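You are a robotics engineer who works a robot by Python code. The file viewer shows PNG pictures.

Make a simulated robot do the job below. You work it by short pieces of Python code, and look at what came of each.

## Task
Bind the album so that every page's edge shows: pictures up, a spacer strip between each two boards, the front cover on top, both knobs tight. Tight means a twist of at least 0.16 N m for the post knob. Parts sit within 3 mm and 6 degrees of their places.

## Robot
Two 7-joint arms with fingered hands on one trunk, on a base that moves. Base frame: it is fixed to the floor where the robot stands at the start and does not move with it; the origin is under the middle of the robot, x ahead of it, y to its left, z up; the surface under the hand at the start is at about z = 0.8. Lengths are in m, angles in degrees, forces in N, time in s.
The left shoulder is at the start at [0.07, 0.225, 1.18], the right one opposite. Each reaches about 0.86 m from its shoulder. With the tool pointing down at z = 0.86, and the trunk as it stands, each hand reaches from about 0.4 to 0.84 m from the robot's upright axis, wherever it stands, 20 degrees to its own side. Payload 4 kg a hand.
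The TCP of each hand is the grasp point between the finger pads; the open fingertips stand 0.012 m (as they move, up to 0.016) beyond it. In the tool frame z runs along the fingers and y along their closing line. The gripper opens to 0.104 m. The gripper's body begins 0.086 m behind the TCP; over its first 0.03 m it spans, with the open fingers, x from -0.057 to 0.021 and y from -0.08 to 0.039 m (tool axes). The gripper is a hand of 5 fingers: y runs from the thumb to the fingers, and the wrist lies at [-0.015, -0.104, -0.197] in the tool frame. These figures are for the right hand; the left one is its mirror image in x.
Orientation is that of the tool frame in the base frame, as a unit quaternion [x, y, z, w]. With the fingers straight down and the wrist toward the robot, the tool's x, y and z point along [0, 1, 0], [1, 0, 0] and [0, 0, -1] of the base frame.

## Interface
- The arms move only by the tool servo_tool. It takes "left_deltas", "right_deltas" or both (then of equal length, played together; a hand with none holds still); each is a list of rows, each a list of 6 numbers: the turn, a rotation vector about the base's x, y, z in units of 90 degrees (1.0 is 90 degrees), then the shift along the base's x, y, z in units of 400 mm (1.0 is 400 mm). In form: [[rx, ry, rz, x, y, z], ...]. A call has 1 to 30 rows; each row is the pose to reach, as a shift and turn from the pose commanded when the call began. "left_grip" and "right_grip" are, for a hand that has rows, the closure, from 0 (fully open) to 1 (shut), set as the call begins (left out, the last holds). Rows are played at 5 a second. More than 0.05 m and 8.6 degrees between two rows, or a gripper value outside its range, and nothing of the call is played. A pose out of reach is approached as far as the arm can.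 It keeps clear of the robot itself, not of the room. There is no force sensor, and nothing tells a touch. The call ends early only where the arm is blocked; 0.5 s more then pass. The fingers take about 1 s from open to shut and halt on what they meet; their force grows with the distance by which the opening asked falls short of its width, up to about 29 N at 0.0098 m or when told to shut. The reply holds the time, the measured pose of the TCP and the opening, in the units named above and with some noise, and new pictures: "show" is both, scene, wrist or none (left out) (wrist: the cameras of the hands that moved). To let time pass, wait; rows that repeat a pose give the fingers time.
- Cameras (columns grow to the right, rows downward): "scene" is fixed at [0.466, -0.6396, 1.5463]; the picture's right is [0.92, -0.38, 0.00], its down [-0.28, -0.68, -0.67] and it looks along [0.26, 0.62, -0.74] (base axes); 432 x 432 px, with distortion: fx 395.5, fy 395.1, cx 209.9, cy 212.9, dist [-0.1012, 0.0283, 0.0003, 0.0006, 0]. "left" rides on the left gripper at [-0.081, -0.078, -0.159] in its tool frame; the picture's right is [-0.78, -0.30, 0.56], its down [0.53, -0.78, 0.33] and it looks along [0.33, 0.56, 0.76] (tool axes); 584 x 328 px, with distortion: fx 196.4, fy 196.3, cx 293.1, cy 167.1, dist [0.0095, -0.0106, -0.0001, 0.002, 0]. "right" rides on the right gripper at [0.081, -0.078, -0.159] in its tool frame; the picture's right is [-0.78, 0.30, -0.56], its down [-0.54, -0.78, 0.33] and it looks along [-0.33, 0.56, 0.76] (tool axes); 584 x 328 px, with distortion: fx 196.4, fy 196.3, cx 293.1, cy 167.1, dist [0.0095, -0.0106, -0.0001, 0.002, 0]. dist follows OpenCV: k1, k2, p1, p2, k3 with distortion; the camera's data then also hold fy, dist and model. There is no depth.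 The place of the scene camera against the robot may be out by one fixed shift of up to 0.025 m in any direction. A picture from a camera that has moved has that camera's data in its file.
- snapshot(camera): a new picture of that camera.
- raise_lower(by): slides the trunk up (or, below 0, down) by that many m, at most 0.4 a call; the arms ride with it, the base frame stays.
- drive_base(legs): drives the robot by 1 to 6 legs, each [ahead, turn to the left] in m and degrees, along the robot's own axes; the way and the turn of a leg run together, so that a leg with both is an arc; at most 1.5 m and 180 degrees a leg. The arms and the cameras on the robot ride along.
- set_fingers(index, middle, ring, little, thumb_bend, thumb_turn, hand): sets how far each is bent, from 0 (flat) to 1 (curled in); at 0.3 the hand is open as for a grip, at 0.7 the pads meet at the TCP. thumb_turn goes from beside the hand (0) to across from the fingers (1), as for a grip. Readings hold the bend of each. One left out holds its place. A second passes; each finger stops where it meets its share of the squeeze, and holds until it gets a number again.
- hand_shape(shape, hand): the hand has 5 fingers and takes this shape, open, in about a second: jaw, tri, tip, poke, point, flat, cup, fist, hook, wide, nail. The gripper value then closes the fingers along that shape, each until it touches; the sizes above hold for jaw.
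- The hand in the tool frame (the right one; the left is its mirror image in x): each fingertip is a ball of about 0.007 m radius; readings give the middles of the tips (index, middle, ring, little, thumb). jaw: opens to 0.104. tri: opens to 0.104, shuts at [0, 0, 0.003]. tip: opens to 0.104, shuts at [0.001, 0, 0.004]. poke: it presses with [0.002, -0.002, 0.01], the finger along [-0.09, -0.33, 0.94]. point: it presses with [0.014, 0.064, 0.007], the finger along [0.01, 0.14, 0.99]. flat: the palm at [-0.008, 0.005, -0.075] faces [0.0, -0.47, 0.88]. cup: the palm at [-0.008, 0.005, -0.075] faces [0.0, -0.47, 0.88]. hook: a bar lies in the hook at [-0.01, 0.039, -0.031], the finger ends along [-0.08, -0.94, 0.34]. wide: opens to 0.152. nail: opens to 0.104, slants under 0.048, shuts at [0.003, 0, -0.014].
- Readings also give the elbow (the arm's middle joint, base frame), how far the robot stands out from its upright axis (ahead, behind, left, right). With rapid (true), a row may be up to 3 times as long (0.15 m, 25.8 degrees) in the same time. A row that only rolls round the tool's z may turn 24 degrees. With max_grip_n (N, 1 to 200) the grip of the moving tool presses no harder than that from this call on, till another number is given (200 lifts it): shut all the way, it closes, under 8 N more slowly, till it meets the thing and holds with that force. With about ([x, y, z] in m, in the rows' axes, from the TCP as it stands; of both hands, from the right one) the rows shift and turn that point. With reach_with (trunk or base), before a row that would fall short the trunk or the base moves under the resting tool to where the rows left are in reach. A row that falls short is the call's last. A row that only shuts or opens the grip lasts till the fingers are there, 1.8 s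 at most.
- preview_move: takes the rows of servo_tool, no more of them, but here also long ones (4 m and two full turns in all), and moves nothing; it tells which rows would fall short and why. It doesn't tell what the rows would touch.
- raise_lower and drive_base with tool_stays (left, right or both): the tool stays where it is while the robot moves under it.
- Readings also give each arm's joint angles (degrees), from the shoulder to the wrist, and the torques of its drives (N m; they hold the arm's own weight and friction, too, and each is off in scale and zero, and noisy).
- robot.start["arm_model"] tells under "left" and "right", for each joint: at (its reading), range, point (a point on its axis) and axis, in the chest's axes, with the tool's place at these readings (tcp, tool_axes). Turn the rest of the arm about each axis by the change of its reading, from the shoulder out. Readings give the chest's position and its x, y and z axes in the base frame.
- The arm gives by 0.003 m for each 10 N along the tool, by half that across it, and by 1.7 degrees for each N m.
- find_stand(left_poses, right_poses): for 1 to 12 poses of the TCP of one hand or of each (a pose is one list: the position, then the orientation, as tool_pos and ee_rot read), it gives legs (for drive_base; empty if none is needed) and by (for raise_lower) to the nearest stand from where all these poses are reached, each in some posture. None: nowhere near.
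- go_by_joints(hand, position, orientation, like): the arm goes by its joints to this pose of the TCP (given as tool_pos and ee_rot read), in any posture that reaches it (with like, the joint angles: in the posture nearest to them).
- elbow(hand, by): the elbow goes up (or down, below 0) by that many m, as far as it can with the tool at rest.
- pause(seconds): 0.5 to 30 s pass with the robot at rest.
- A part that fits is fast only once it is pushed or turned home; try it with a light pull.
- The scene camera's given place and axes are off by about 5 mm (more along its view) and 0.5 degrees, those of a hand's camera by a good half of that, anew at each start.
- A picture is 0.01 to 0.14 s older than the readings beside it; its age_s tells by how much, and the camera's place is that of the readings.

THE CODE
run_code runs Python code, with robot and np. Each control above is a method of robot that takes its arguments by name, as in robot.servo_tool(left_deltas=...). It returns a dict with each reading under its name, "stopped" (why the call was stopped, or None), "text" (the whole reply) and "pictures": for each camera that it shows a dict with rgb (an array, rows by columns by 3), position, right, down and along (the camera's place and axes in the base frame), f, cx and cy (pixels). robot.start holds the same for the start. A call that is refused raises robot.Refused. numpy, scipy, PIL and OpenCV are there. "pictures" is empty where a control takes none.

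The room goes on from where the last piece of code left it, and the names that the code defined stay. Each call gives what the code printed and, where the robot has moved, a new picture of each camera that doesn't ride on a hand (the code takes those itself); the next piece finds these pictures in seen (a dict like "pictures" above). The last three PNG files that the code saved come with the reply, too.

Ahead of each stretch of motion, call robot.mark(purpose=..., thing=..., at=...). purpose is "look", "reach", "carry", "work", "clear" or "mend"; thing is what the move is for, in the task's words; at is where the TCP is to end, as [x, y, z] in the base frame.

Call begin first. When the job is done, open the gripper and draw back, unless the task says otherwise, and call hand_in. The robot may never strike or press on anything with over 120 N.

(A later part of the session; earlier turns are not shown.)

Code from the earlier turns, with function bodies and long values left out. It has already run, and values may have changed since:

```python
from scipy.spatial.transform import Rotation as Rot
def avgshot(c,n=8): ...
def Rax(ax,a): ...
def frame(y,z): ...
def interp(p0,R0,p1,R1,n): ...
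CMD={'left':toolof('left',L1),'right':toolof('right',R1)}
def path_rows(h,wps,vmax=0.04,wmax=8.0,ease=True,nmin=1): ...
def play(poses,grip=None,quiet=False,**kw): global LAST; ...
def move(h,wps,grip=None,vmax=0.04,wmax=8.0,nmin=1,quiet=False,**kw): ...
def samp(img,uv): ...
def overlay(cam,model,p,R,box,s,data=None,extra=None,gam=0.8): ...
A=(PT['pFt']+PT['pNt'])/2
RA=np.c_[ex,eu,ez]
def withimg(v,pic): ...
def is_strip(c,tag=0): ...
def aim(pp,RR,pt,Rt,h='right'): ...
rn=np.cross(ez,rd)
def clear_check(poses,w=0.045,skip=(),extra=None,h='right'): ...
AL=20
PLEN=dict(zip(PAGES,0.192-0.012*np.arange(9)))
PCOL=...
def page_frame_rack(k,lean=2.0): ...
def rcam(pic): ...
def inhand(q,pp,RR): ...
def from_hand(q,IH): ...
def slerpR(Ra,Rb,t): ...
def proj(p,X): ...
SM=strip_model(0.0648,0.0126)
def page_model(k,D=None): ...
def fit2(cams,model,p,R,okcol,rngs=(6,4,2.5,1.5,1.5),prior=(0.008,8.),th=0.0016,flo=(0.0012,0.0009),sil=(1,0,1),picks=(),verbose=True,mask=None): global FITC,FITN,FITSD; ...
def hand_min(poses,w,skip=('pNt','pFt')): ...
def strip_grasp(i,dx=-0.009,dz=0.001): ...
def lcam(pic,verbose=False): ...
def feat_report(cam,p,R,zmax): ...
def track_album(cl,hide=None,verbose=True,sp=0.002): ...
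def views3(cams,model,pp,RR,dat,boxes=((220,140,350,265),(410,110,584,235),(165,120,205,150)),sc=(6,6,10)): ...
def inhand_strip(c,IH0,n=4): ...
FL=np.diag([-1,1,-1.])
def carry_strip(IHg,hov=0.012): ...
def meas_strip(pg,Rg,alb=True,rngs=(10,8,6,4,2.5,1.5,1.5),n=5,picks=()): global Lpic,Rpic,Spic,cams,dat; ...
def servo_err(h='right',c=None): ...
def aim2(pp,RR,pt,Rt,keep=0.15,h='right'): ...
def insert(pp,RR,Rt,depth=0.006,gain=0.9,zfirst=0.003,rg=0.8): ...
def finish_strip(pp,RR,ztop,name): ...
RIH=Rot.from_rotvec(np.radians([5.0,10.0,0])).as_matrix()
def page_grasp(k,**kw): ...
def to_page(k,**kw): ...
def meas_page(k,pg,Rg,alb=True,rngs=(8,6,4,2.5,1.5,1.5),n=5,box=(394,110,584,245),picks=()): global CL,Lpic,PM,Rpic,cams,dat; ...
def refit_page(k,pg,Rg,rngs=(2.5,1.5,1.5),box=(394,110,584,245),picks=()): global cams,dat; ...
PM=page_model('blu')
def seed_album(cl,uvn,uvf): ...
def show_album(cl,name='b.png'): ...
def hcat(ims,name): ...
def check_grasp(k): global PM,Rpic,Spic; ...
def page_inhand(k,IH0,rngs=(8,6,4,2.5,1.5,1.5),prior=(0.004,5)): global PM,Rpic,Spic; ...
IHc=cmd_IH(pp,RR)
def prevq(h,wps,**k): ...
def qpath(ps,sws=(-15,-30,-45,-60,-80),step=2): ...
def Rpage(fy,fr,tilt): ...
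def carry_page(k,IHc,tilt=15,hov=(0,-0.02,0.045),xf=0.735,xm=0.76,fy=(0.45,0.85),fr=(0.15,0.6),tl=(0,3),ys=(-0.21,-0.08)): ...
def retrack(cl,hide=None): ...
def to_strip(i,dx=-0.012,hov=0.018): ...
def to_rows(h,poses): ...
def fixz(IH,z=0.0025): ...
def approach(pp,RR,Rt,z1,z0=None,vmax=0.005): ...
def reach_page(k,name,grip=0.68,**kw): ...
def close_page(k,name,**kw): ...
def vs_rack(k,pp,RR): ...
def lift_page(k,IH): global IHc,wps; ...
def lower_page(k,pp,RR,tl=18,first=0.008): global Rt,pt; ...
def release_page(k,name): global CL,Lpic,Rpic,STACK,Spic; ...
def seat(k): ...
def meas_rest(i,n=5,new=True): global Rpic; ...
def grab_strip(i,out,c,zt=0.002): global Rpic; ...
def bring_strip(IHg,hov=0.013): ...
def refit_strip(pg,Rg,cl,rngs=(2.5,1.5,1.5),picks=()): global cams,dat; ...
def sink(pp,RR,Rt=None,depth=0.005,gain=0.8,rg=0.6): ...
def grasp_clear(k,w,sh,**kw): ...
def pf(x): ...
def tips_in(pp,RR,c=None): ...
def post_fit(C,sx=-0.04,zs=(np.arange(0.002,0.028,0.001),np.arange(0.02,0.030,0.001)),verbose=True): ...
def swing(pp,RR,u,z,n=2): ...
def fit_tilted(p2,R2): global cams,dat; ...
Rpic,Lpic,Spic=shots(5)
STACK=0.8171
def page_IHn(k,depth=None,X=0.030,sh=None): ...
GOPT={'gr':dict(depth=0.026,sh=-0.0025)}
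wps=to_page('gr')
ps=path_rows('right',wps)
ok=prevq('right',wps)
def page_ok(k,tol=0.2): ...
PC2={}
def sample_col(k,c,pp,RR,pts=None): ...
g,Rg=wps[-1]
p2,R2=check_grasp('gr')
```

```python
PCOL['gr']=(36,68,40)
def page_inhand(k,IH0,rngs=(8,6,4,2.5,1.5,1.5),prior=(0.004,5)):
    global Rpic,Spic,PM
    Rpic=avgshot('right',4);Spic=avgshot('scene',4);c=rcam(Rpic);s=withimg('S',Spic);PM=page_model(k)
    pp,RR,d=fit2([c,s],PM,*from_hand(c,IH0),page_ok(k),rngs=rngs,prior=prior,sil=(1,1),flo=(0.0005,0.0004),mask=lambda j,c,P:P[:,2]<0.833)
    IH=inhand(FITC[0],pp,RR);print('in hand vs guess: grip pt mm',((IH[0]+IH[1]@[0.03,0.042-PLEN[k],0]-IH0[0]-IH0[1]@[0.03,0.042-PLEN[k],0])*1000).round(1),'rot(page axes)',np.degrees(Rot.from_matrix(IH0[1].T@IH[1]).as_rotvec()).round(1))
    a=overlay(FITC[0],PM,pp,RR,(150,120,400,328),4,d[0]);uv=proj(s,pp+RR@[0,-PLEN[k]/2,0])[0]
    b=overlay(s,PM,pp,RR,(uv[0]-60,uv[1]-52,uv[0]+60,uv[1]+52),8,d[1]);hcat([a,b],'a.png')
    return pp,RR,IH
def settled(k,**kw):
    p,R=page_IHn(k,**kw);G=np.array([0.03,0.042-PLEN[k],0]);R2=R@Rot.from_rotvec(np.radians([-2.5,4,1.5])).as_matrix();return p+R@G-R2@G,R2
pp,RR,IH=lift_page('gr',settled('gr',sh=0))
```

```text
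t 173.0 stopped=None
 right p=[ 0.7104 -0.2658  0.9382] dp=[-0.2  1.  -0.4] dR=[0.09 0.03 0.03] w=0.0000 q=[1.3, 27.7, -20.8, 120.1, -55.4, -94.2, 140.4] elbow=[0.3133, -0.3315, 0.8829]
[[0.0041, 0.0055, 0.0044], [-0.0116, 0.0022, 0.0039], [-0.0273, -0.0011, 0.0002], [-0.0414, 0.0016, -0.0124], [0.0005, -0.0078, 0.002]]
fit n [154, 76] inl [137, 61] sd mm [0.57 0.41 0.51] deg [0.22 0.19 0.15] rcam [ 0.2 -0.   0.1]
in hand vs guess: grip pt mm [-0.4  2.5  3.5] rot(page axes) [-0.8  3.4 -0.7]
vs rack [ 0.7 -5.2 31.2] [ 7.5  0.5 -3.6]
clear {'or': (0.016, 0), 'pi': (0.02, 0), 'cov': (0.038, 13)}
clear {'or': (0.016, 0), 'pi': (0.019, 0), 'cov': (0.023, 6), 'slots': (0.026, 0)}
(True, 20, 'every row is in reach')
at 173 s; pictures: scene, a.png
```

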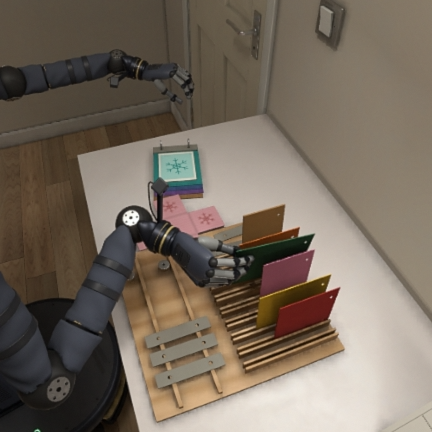

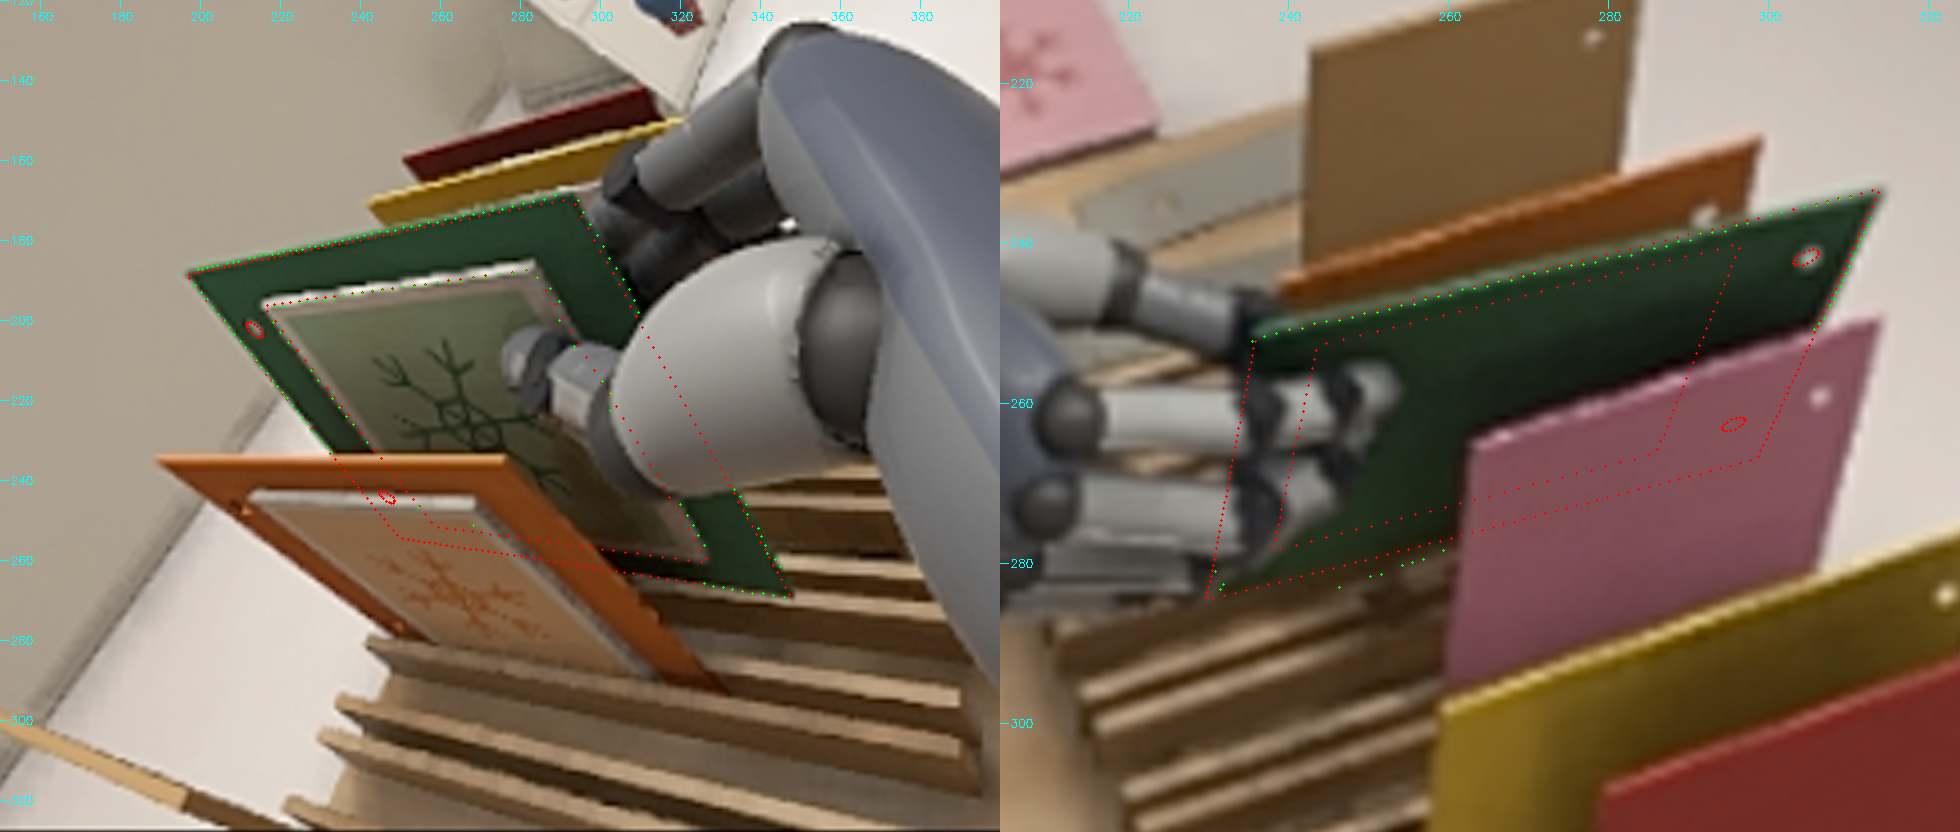

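```python
def bring_page(k):
    r=move('right',wps);p,R=CMD['right'];print(r['right_fingertips'])
    return meas_page(k,p+R@IHc[0],R@IHc[1],alb=False,rngs=(12,10,8,6,4,2.5,1.5,1.5),box=(394,60,584,245))
pp,RR=bring_page('gr')
```

```text
t 177.6 stopped=None
 right p=[0.731  0.1019 0.9233] dp=[ 2.6 -0.7  0.7] dR=[ 0.15 -0.    0.09] w=0.0000 q=[39.4, 14.9, -25.8, 92.2, 51.4, -93.5, 128.9] elbow=[0.4903, -0.226, 0.9402]
[[0.007, 0.0059, 0.0042], [-0.0112, 0.0026, 0.0033], [-0.0275, 0.0, 0.0004], [-0.0414, 0.0016, -0.0124], [0.0005, -0.0078, 0.002]]
fit n [176, 175] inl [155, 150] sd mm [0.22 0.42 0.24] deg [0.1 0.1 0.1] rcam [0.1 0.8 0.6]
near hole [  6.71 -19.56  36.39] far hole [  6.33 -18.79  44.21] rot deg (about ex,u,z) [-15.64  -5.65  -0.22]
at 178 s; pictures: scene, a.png
```

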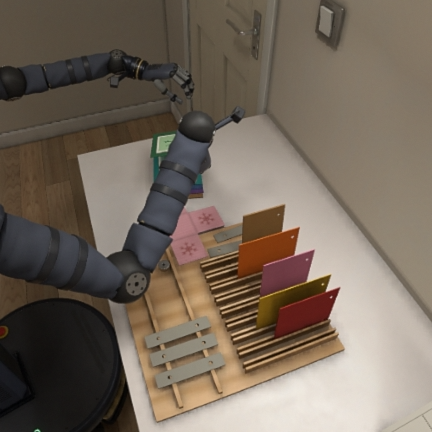

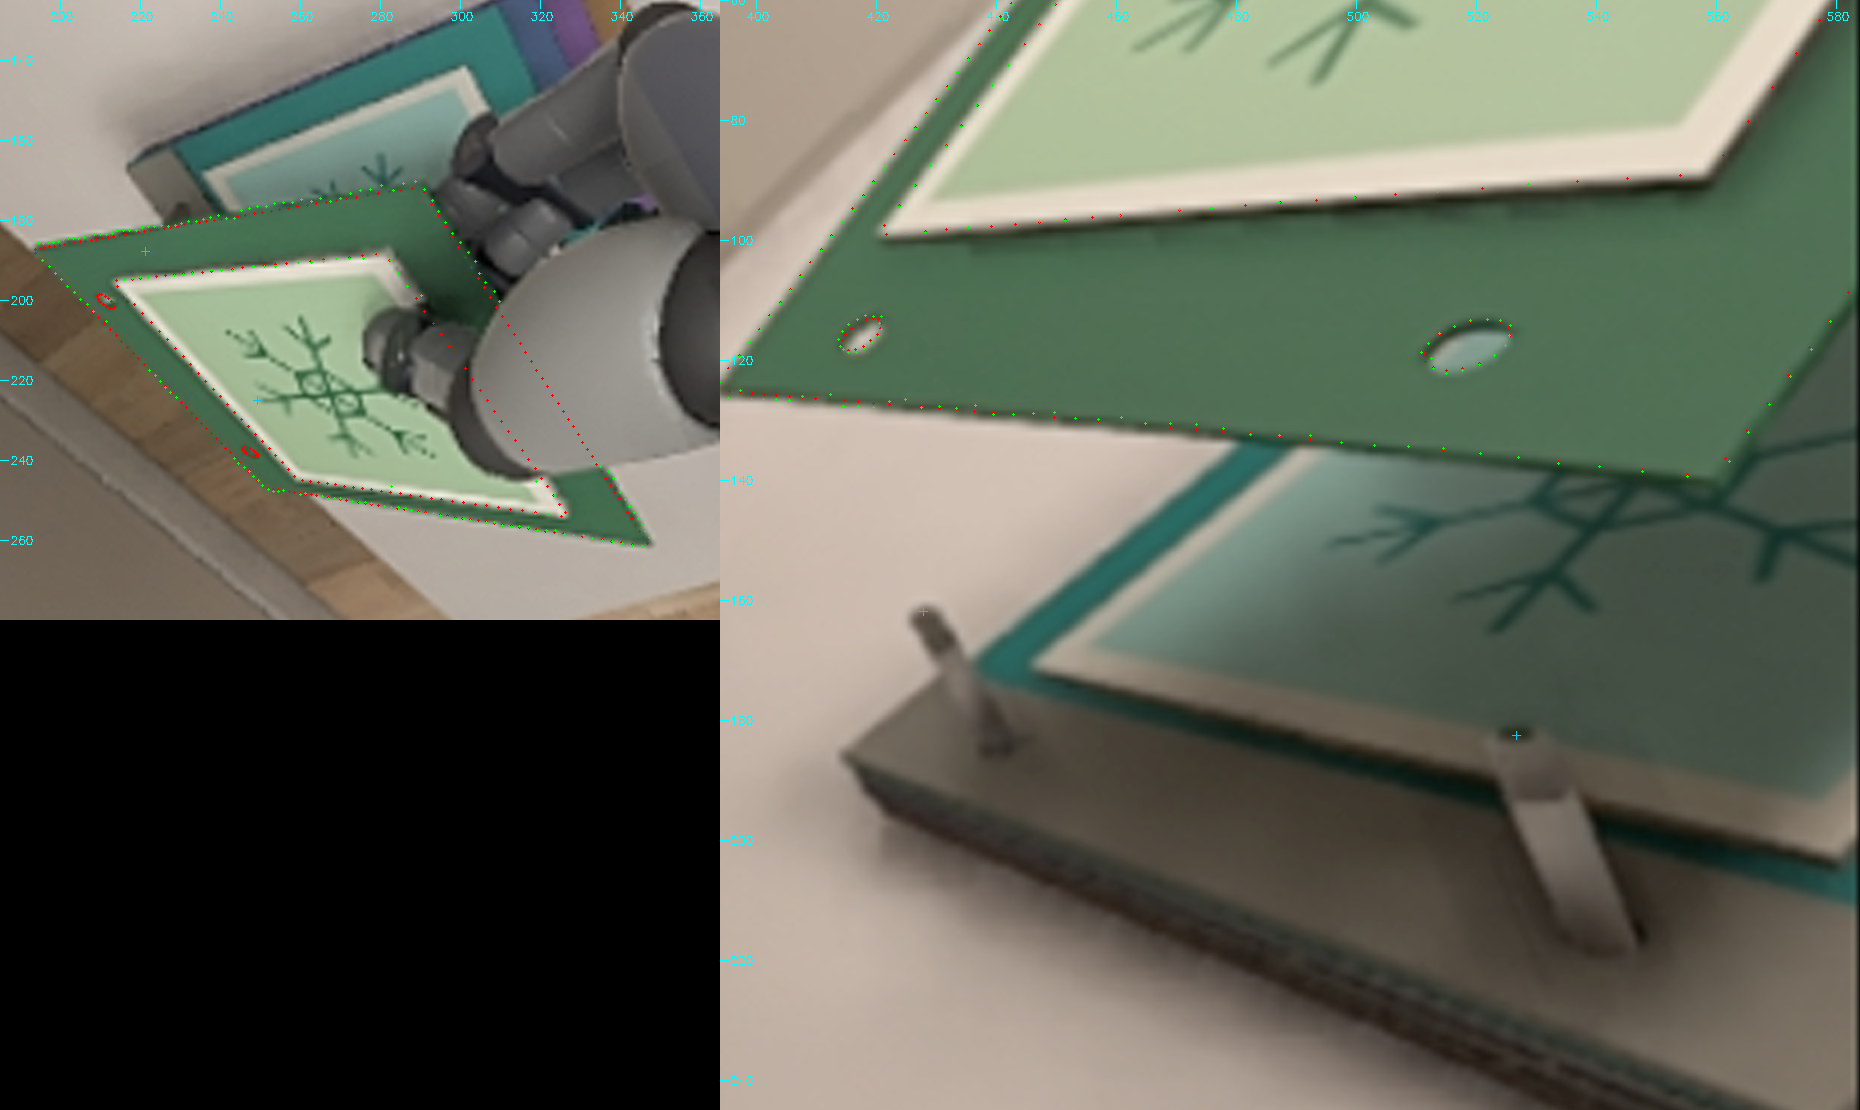

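```python
def approach(pp,RR,Rt,z1,z0=None,keep=0.5):
    z0=z0 if z0 is not None else min(pp[2]-A[2]-0.003,z1+0.008)
    b=aim2(pp,RR,A+[0,0,z1],Rt,keep=keep);a=(b[0]+[0,0,z0-z1],b[1]);p,R=CMD['right'];print(hand_min([b],0.003))
    n=int(np.ceil(max(np.linalg.norm(a[0]-p)/0.015,np.degrees(Rot.from_matrix(a[1]@R.T).magnitude())/4)))
    return play({'right':interp(p,R,*a,n)+interp(*a,*b,2)})
Rt=RA@Rax([1,0,0],-12)
r=approach(pp,RR,Rt,0.007,0.015);print(r['right_fingertips'])
pp,RR=meas_page('gr',A+[0,0,0.007],Rt,alb=False)
```

```text
servo err [ 1.9 -0.5  0.2]
(0.024109266231773313, 'layer3', 6, 0)
t 178.8 stopped=None
 right p=[0.7297 0.1194 0.8793] dp=[-0.4 -0.6  0.1] dR=[-0.14  0.2  -0.04] w=0.0000 q=[35.9, 12.2, -24.7, 85.0, 53.1, -87.1, 124.8] elbow=[0.4711, -0.2104, 0.9266]
[[0.007, 0.0059, 0.0042], [-0.0102, 0.0027, 0.0042], [-0.0266, 0.0, 0.0004], [-0.0414, 0.0016, -0.0124], [0.0005, -0.0078, 0.002]]
fit n [188, 200] inl [176, 173] sd mm [0.2  0.34 0.29] deg [0.09 0.1  0.08] rcam [0.4 0.  0.1]
near hole [0.38 0.53 5.87] far hole [0.38 0.05 5.67] rot deg (about ex,u,z) [-12.55   0.18  -0.33]
at 179 s; pictures: scene, a.png
```

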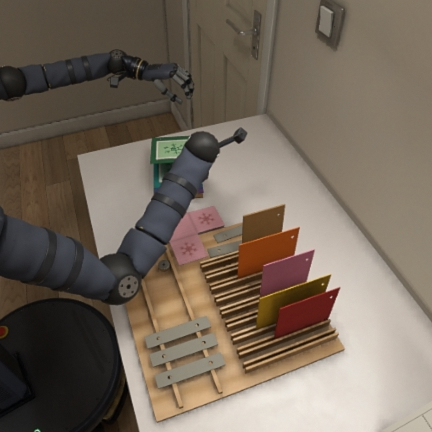

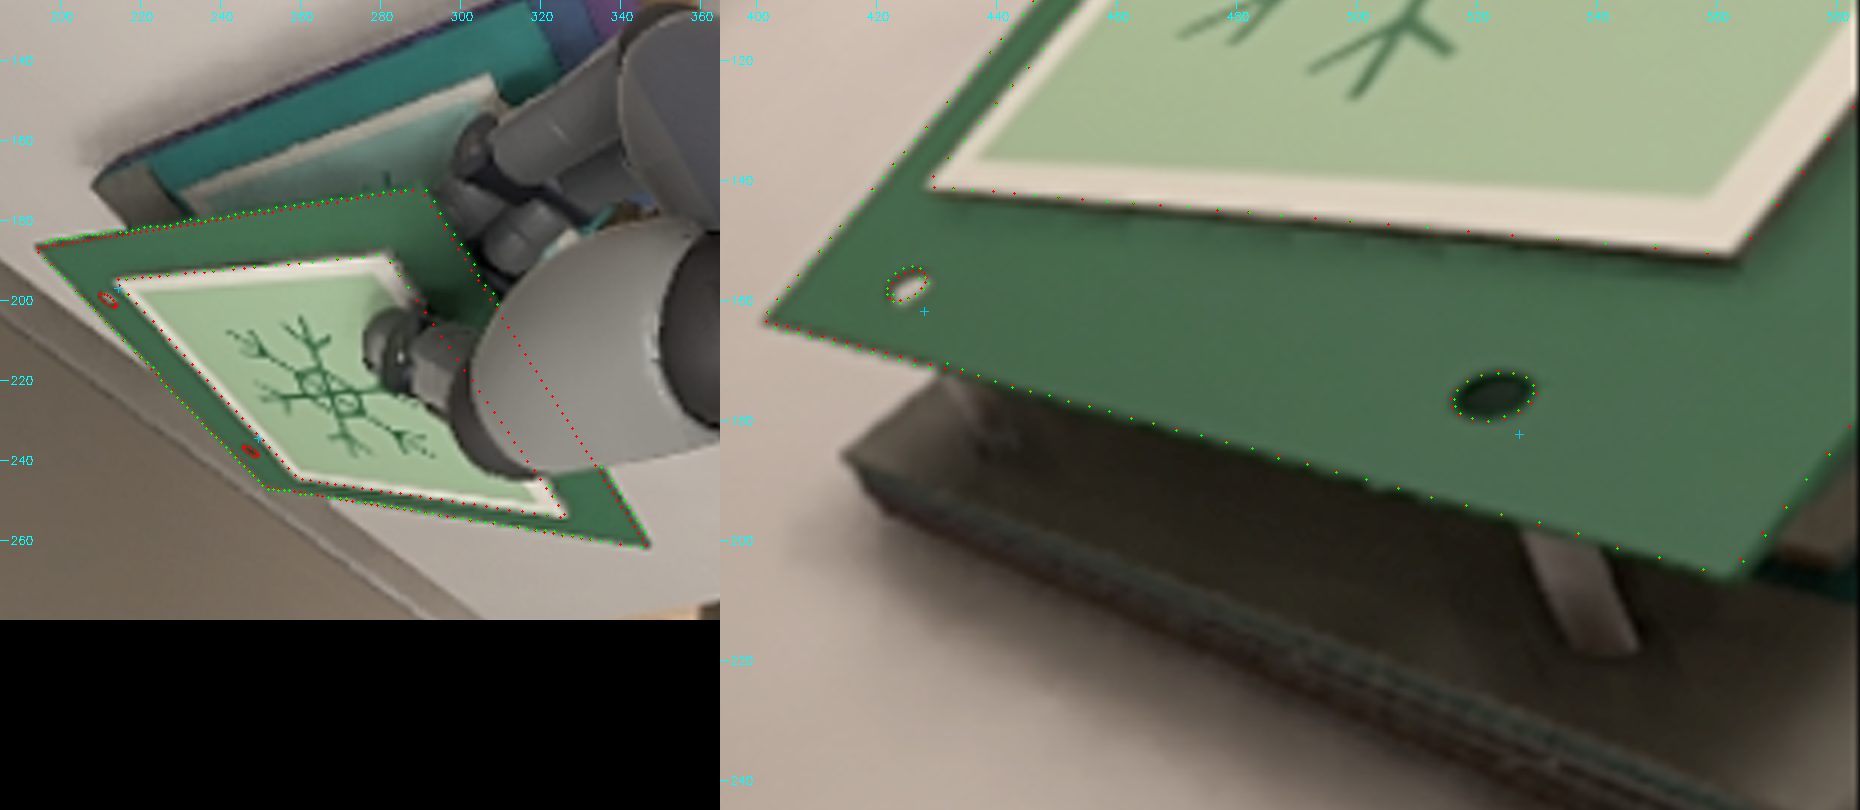

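```python
pt=np.r_[(pp+(A-pp)*0.7)[:2],A[2]-0.003];Rt=slerpR(RR,RA@Rax([1,0,0],-12.5),0.6)
r=play({'right':interp(*CMD['right'],*aim(pp,RR,pt,Rt),3)});print(r['right_fingertips'])
pp,RR=meas_page('gr',pt,Rt,alb=False)
```

```text
t 179.7 stopped=None
 right p=[0.728  0.1206 0.8709] dp=[-2.2  0.8  0.4] dR=[-0.14  0.2  -0.31] w=0.0000 q=[35.1, 12.1, -24.9, 84.7, 52.7, -86.1, 124.2] elbow=[0.4711, -0.2109, 0.925]
[[0.007, 0.0059, 0.0042], [-0.0102, 0.0027, 0.0042], [-0.0266, 0.0, 0.0004], [-0.0414, 0.0016, -0.0124], [0.0005, -0.0078, 0.002]]
fit n [185, 186] inl [171, 160] sd mm [0.2  0.34 0.31] deg [0.1  0.11 0.08] rcam [-1.5 -0.3 -0.1]
near hole [-0.86  1.12 -2.27] far hole [-0.87  0.6  -2.54] rot deg (about ex,u,z) [-12.56   0.23  -0.35]
at 180 s; pictures: scene, a.png
```

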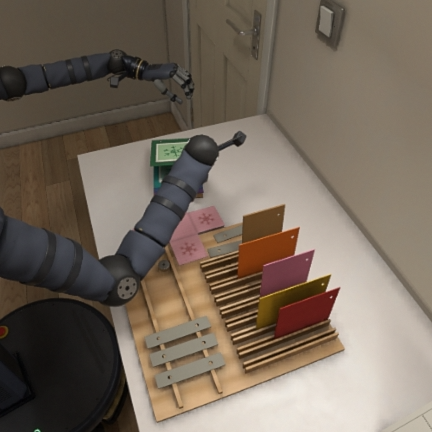

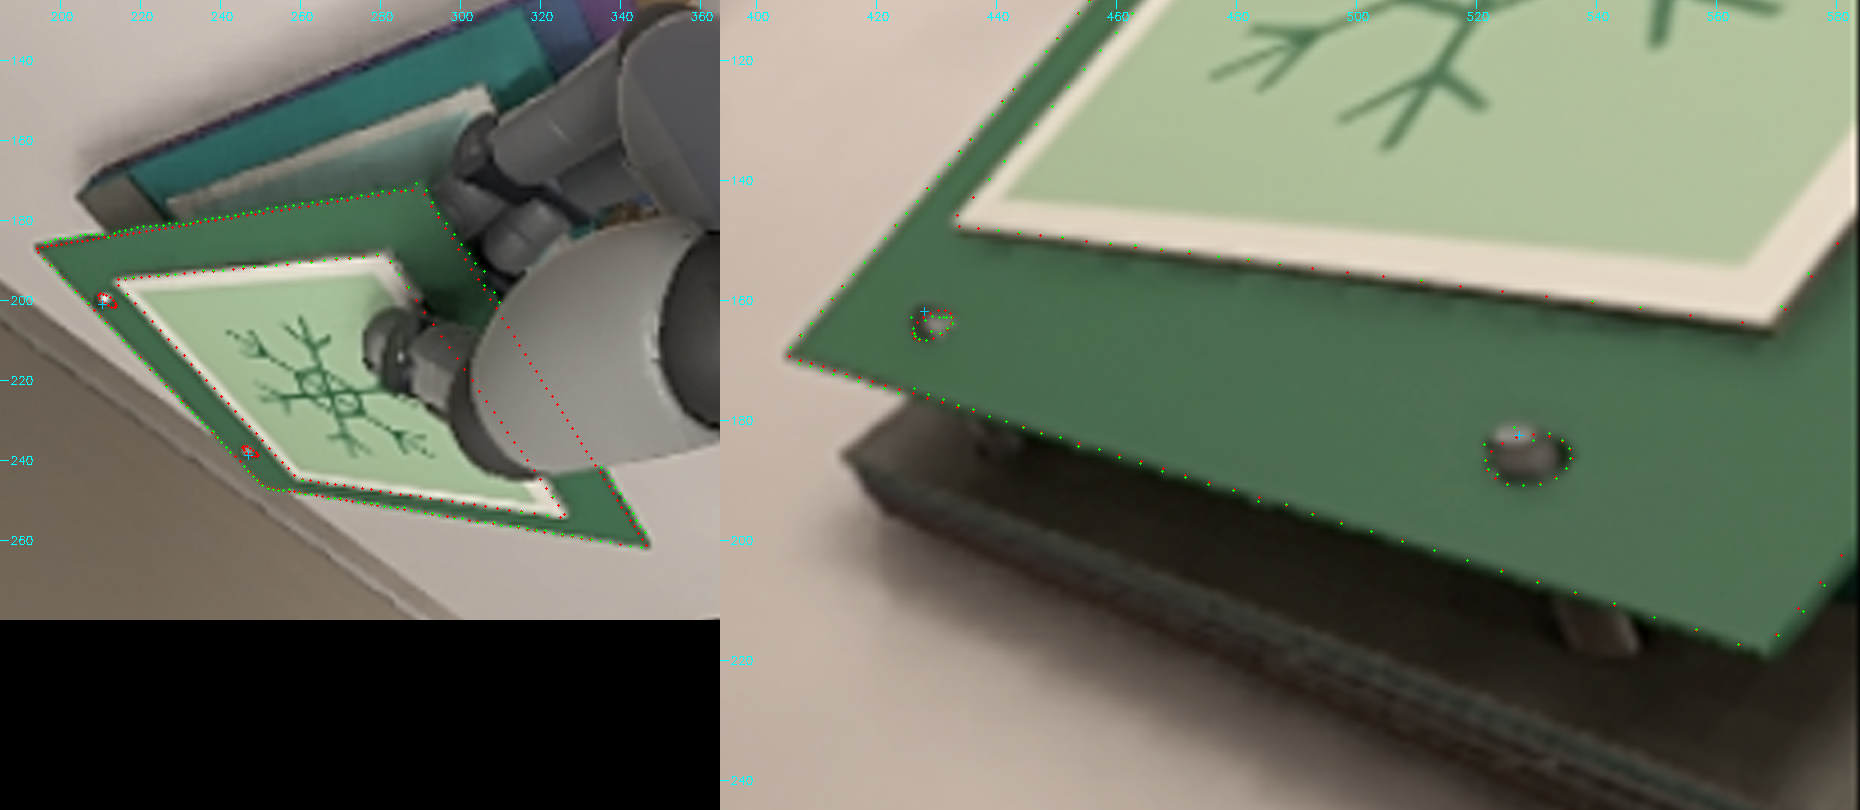

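```python
def lower_page(k,pp,RR,first=0.004,tmax=20):
    global pt,Rt
    for t,up in [(t,0) for t in np.arange(17,tmax+.1,1.)]+[(tmax,u/1000) for u in range(1,25)]:
        Rt=RA@Rax([1,0,0],-t);pt=np.r_[(pp+(A-pp)*0.5)[:2],STACK+0.0016+0.013*np.sin(np.radians(t))+0.0012+up];tgt=aim(pp,RR,pt,Rt)
        hm=hand_min([tgt],0.027)
        if hm[0]>0.003: break
    print('tilt',t,'up',up,hm)
    p,R=CMD['right'];w=[(p-[0,0,first],R)] if first else []
    r=move('right',w+[tgt],vmax=0.007,wmax=3);print(r['right_fingertips'])
    return meas_page(k,pt,Rt,alb=False,rngs=(12,10,8,6,4,2.5,1.5,1.5),box=(394,130,584,265))
pp,RR=lower_page('gr',pp,RR)
```

```text
tilt 18.0 up 0 (0.004005034876135809, 'layer3', 6, 0)
t 181.0 stopped=None
 right p=[0.7323 0.1218 0.8604] dp=[ 0.2 -0.3  0. ] dR=[-0.24  0.06 -0.15] w=0.0000 q=[38.0, 11.2, -27.4, 81.6, 50.5, -89.1, 125.6] elbow=[0.4805, -0.2008, 0.9358]
[[0.0049, 0.0059, 0.0037], [-0.0115, 0.003, 0.0034], [-0.0267, -0.0007, 0.0003], [-0.0414, 0.0016, -0.0124], [-0.0004, -0.0083, 0.0025]]
fit n [193, 168] inl [174, 164] sd mm [0.2  0.34 0.35] deg [0.11 0.11 0.08] rcam [-0.1 -0.3 -0.2]
near hole [ -1.17   0.73 -17.8 ] far hole [ -1.31  -0.37 -22.51] rot deg (about ex,u,z) [-16.93   3.47  -0.28]
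at 181 s; pictures: scene, a.png
```

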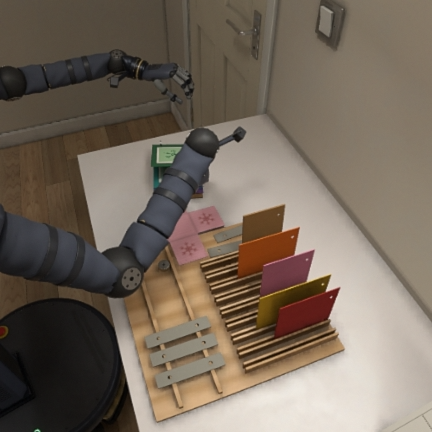

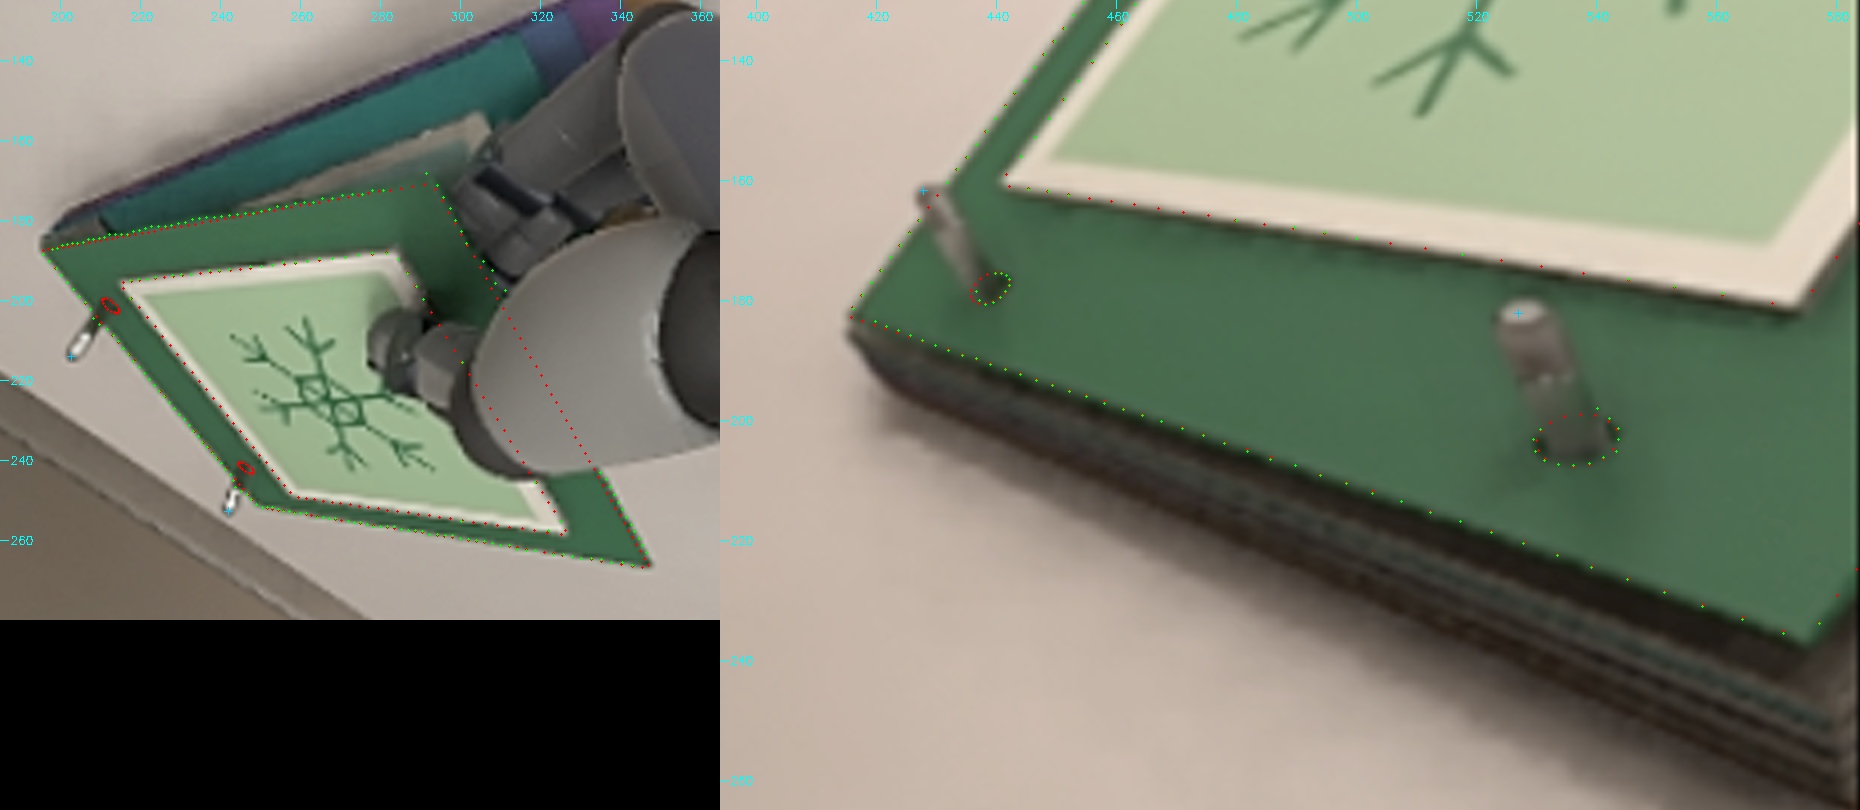

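```python
release_page('gr','green page');seat('gr')
wps=to_strip(5);ps=path_rows('right',wps);print(prevq('right',wps));clear_check(ps,0.028)
```

```text
8 (0.003938818551403555, 'layer3', 5, 1) (True, 4, 'every row is in reach')
t 184.5 stopped=None
 right p=[0.7184 0.0751 0.8399] dp=[ 1.4  2.8 -1.1] dR=[-0.06  0.09 -0.07] w=0.0284 q=[44.5, 15.1, -37.0, 80.5, 49.4, -102.6, 133.7] elbow=[0.5051, -0.215, 0.9626]
album mm [ 7.01 -0.61] deg -2.74 sd [0.19 0.16] {'p0-1': (-0.24, 15), 'p0+1': (-0.21, 18), 't0': (0.18, 7), 'p1-1': (-0.18, 20), 'p1+1': (0.01, 20), 't1': (-0.21, 7), 'edge': (0.12, 48)}
fit n [244, 181] inl [240, 174] sd mm [0.18 0.29 0.32] deg [0.09 0.1  0.07] rcam [ 1.2 -0.1 -0.1]
near hole [  0.53  -0.17 -29.56] far hole [  0.53   0.44 -29.3 ] rot deg (about ex,u,z) [-0.05 -0.19  0.44]
top 0.8182 STACK 0.8188
(True, 24, 'every row is in reach')
clear {'strips': (0.004, 23), 'table': (0.025, 0), 'card1': (0.024, 0), 'card2': (0.015, 0), 'layer0': (0.022, 0), 'layer1': (0.019, 0), 'layer2': (0.018, 0), 'layer3': (0.023, 0), 'layer4': (0.031, 0)}
at 184 s; pictures: scene, a.png
```

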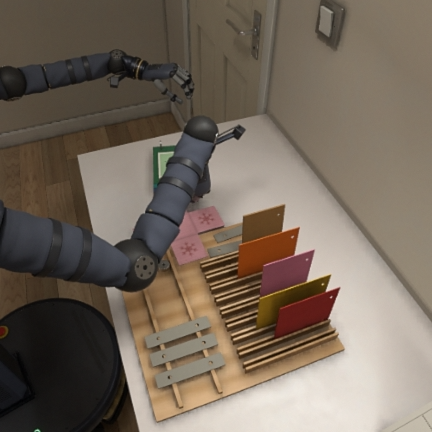

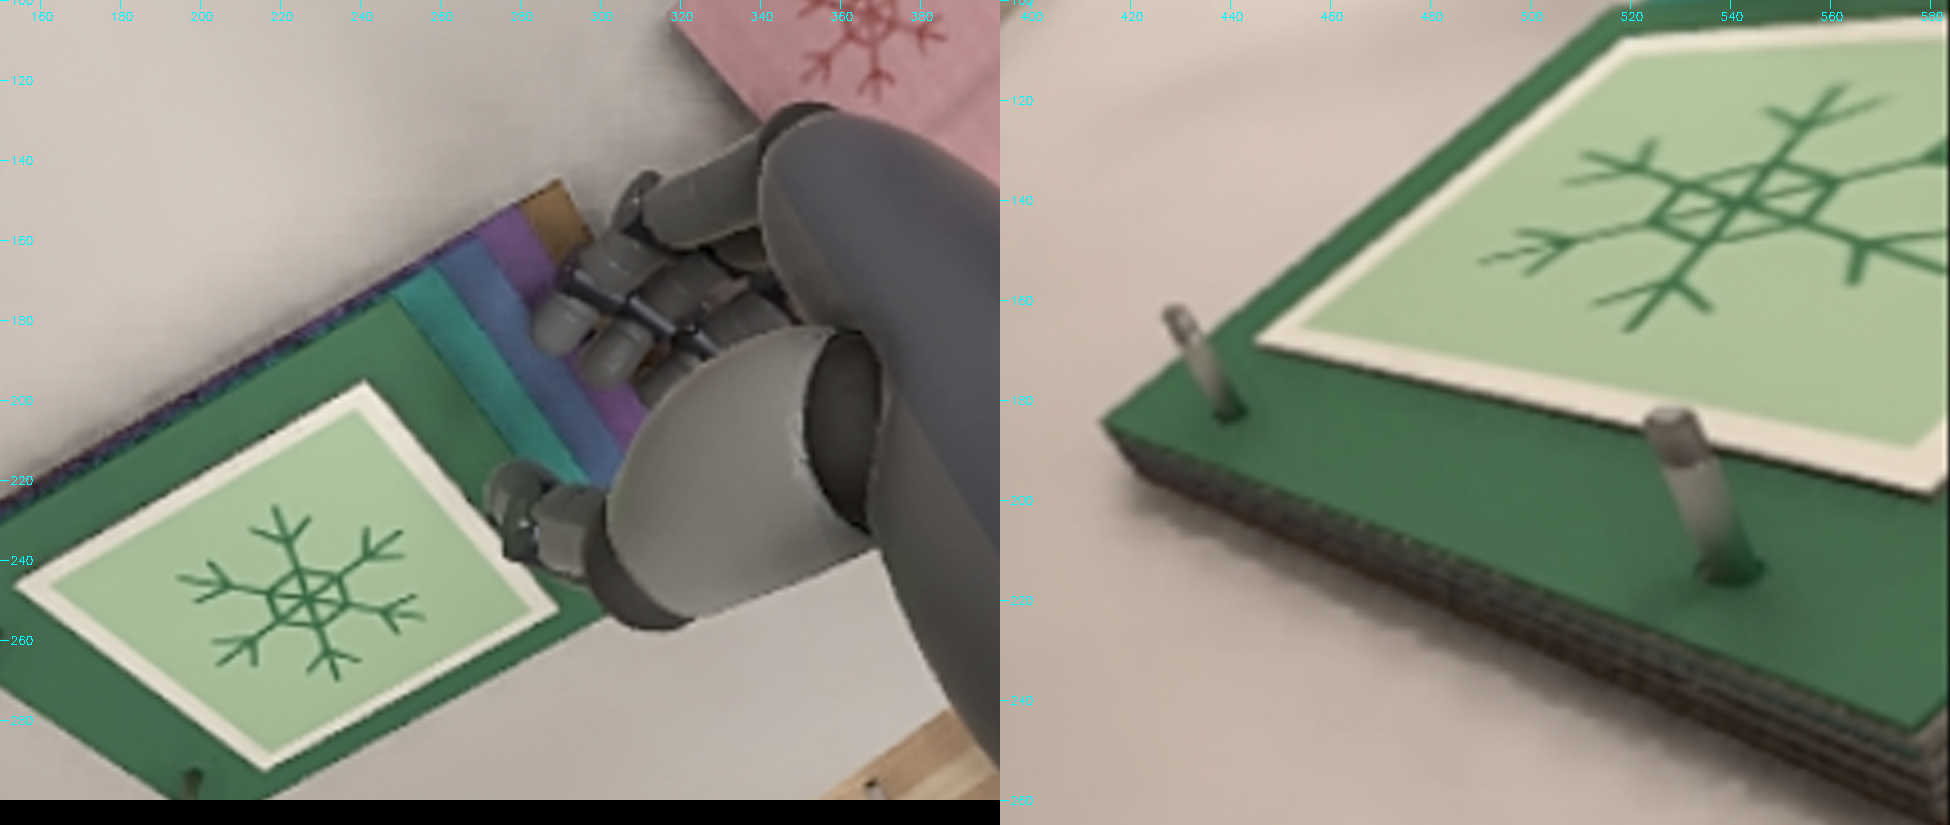

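```python
robot.mark(purpose='reach',thing='spacer strip 5',at=strip_grasp(5,dx=-0.012)[0].tolist())
r=move('right',wps,grip=0.74)
out,c=meas_rest(5)
```

```text
t 189.8 stopped=None
 right p=[ 0.5415 -0.2984  0.8382] dp=[-0.9 -0.5 -0.9] dR=[-0.11  0.12 -0.11] w=0.0284 q=[39.6, 97.2, -72.0, 112.3, 127.4, -46.2, -86.6] elbow=[0.3176, -0.5155, 1.2016]
5 inl 78 vs map [-0.1 -2.6  0. ] in tool [-12.5  -1.6  17.6] yaw -0.3
6 inl 134 vs map [ 0.2 -0.9  0. ] in tool [-12.4 -40.   17.7] yaw 0.3
tool - cmd [-0.6 -1.  -1.4]
at 190 s; pictures: scene, a.png
```

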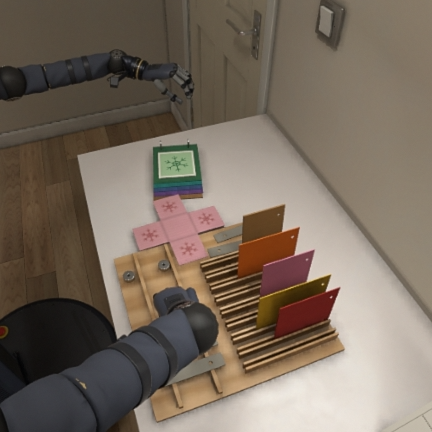

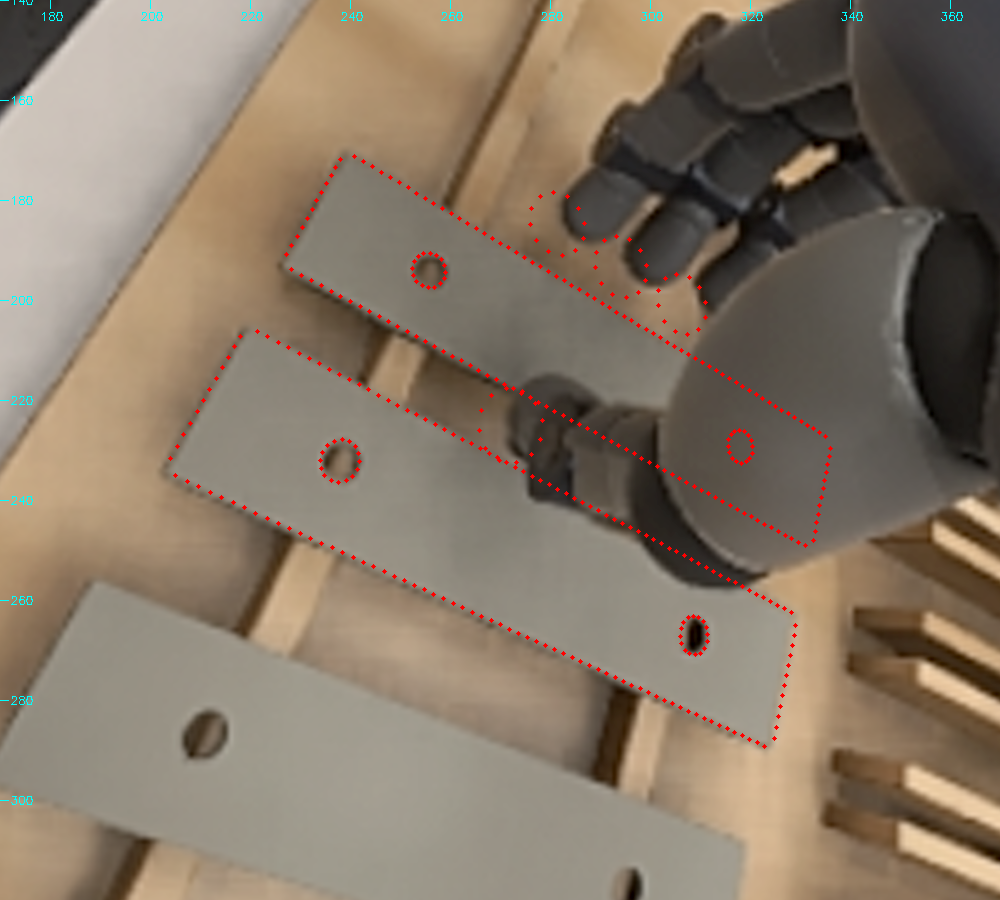

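```python
def grab_strip(i,out,c,zc=0.8225,F=6):
    global Rpic
    ih=inhand(c,*out[i]);p,R=CMD['right'];th=-0.0208;gw=0.02
    edge=lambda ih,s:ih[0][1]+s*0.0125-ih[0][0]*ih[1][1,0]/ih[1][0,0]
    if i+1 in out:
        e0,e1=edge(ih,-1),edge(inhand(c,*out[i+1]),1);gw=e0-e1;dy=max((e0+e1)/2+0.0005,e0-0.008)-th
    else: dy=edge(ih,-1)-0.008-th
    print('gap %.1f shift y %.1f'%(gw*1000,dy*1000));D=p[2]-zc
    if gw<0.0125:
        h=np.sqrt(0.007**2-(gw/2)**2);s=0.0145-gw
        a=p+R@[0,dy,D-0.0005-h];b=a+R@[0,s,0.0005];e=p+R@[0,dy+s*0.6,D]
        r=play({'right':interp(p,R,a,R,2)+[(b,R),(e,R)]},quiet=True)
    else: r=move('right',[(p+R@[0,dy,D],R)],vmax=0.012,quiet=True)
    Rpic=avgshot('right',3);c=rcam(Rpic)
    pp,RR,d=fit2([c],SM,out[i][0]+rn*max(0,0.0145-gw),out[i][1],is_strip,rngs=(8,6,4,2.5,1.5,1.5),prior=(0.003,1.5),th=0.002,flo=(1e-5,1e-6),verbose=False)
    v=pp-c['position'];pp=c['position']+v*(0.8201-c['position'][2])/v[2];i2=inhand(c,pp,RR);zt=(i2[0][2]+r['right_tool_pos'][2]-0.8201)/2
    print('before closing: inl',FITN,(i2[0]*1000).round(1),'zt %.1f'%(zt*1000))
    a_=overlay(c,SM,pp,RR,(170,140,370,320),5)
    if abs(zt-0.0024)>0.002: hcat([a_],'a.png');print('NOT closed');return None
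    robot.mark(purpose='carry',thing='spacer strip %d'%i,at=A.tolist())
    r=play({'right':[CMD['right']]},{'right':1.0},max_grip_n=F);print(r['right_fingertips'])
    Rpic=avgshot('right',4);c=rcam(Rpic)
    IHg=(np.array([i2[0][0],-0.001,0.0025]),FL@Rot.from_rotvec(np.radians([0,1,-5])).as_matrix())
    IH=inhand_strip(c,IHg);print('in hand',(IH[0]*1000).round(1),np.degrees(Rot.from_matrix(FL.T@IH[1]).as_rotvec()).round(1))
    hcat([a_,overlay(c,SM,*from_hand(c,IH),(170,140,370,320),5)],'a.png')
    return fixz(IH)
IHg=grab_strip(5,out,c)
```

```text
gap 13.3 shift y 0.5
before closing: inl [93] [-13.2   0.    2.4] zt 2.8
t 191.5 stopped=None
 right p=[ 0.5415 -0.2982  0.8229] dp=[-0.9 -0.8  0.4] dR=[-0.    0.   -0.23] w=0.0233 q=[38.6, 95.7, -73.1, 111.1, 127.1, -44.6, -87.7] elbow=[0.3229, -0.517, 1.1945]
[[0.0064, 0.0194, 0.0041], [-0.0109, 0.0184, 0.004], [-0.0285, 0.0146, 0.0004], [-0.0441, 0.0151, -0.0134], [0.0006, -0.0187, 0.003]]
fit n [100] inl [84] sd mm [0.41 0.49 0.99] deg [1.48 0.91 0.45] rcam [ 0. -0. -0.]
in hand [-14.2   0.1   4.8] [ 0.8 -1.6 -7. ]
at 192 s; pictures: scene, a.png
```

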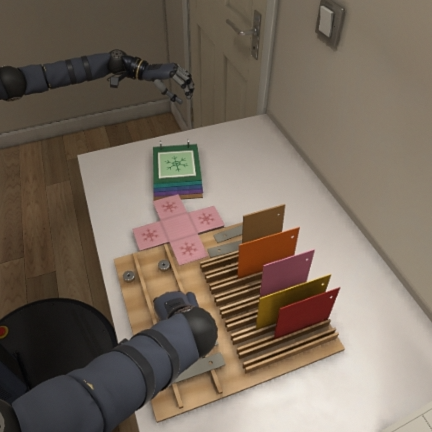

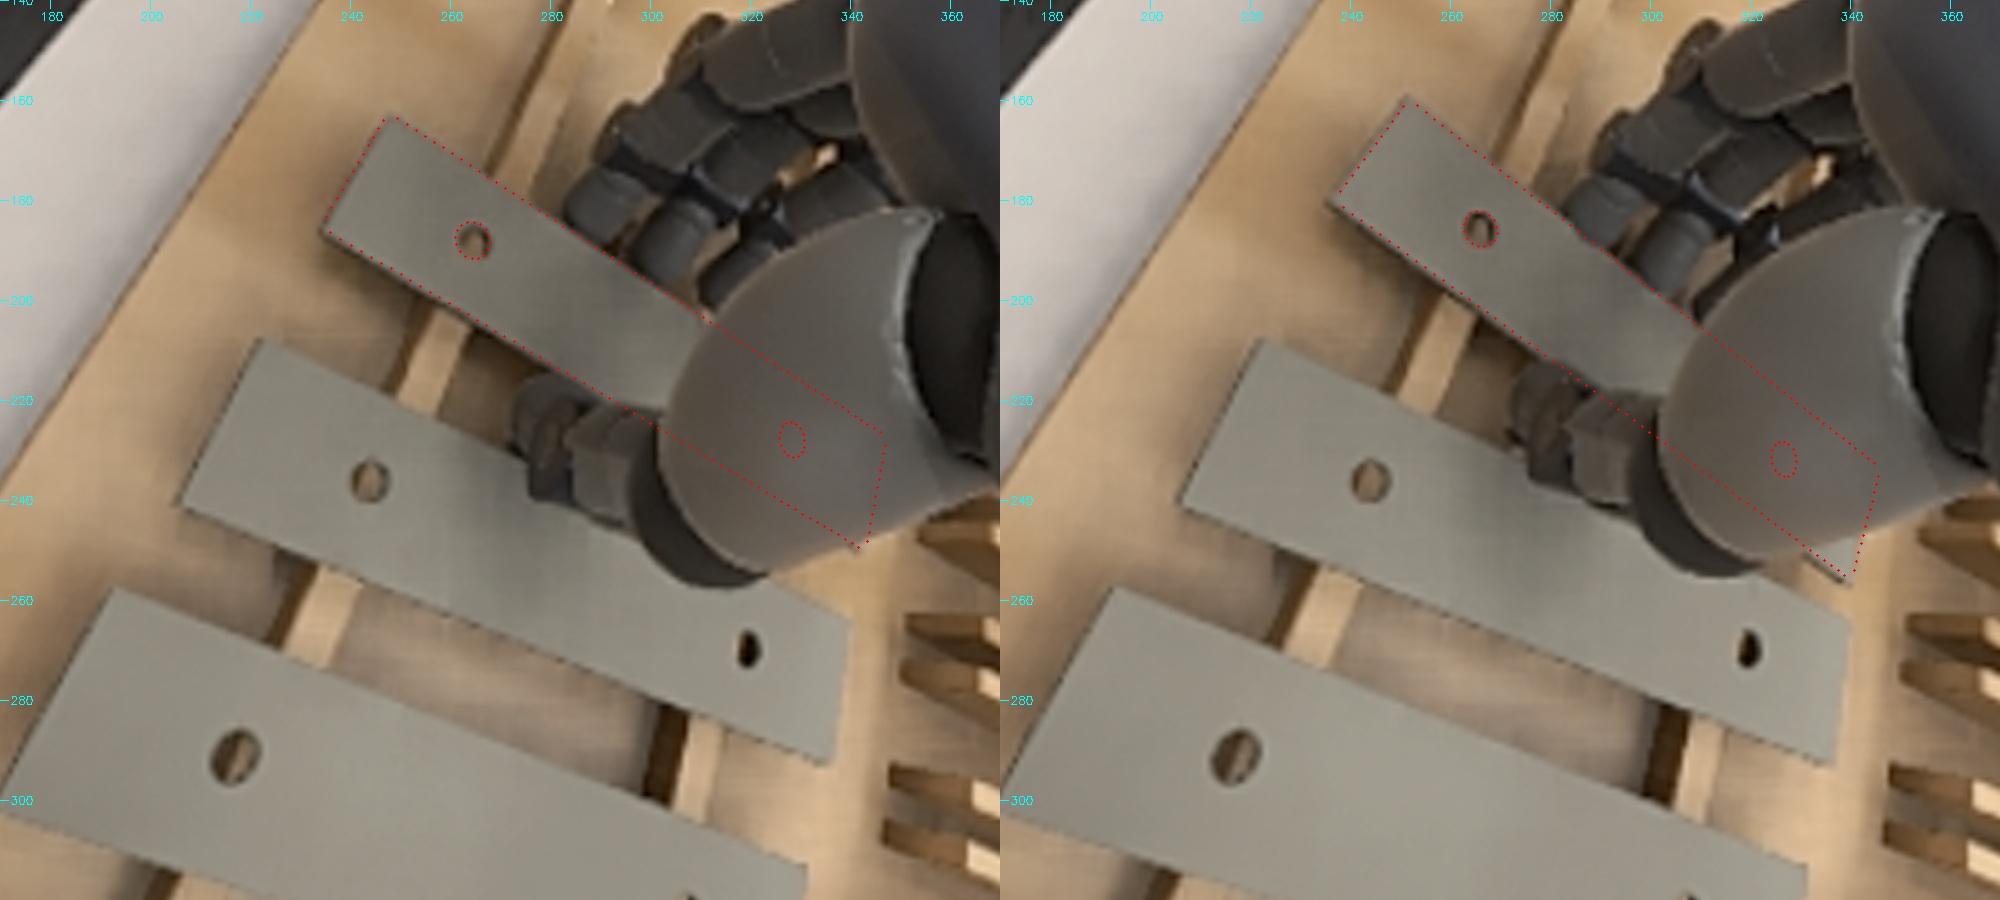

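```python
def bring_strip(IHg,hov=0.012):
    yaw=np.degrees(Rot.from_matrix(FL.T@IHg[1]).as_rotvec())[2]
    IHg=(IHg[0],FL@Rot.from_rotvec(np.radians([-1.0,2.0,yaw+2.0])).as_matrix())
    ps=carry_strip(IHg,hov=hov)
    r=robot.preview_move(right_deltas=to_rows('right',ps));print(len(ps),r['text'].split('\n')[0])
    if 'short' in r['text']: return
    r=play({'right':ps});print(r['right_fingertips'])
    return meas_strip(A+[0,0,hov],RA,alb=False)
pp,RR=bring_strip(IHg)
```

```text
clear {'strips': (0.036, 0), 'pNt': (0.022, 14), 'pFt': (0.021, 15), 'layer2': (0.037, 15), 'layer3': (0.033, 15), 'layer4': (0.029, 15)}
19 every row is in reach
t 195.9 stopped=None
 right p=[0.7251 0.2457 0.8602] dp=[ 1.8  1.1 -1.5] dR=[-0.03 -0.28  0.04] w=0.0212 q=[66.0, 3.6, -70.6, 60.7, 69.0, -55.4, -17.2] elbow=[0.5582, -0.1329, 1.0543]
[[0.0057, 0.018, 0.0037], [-0.0111, 0.0175, 0.0045], [-0.0269, 0.0158, 0.001], [-0.0437, 0.0134, -0.0131], [-0.0016, -0.0193, 0.0026]]
fit n [93, 89, 55] inl [63, 76, 53] sd mm [0.23 0.43 0.37] deg [0.54 0.29 0.22] rcam [-0.3 -0.3  0.3]
near hole [2.56 0.41 9.7 ] far hole [ 2.53  2.27 10.16] rot deg (about ex,u,z) [-1.55 -0.35  1.33]
at 196 s; pictures: scene, a.png
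```

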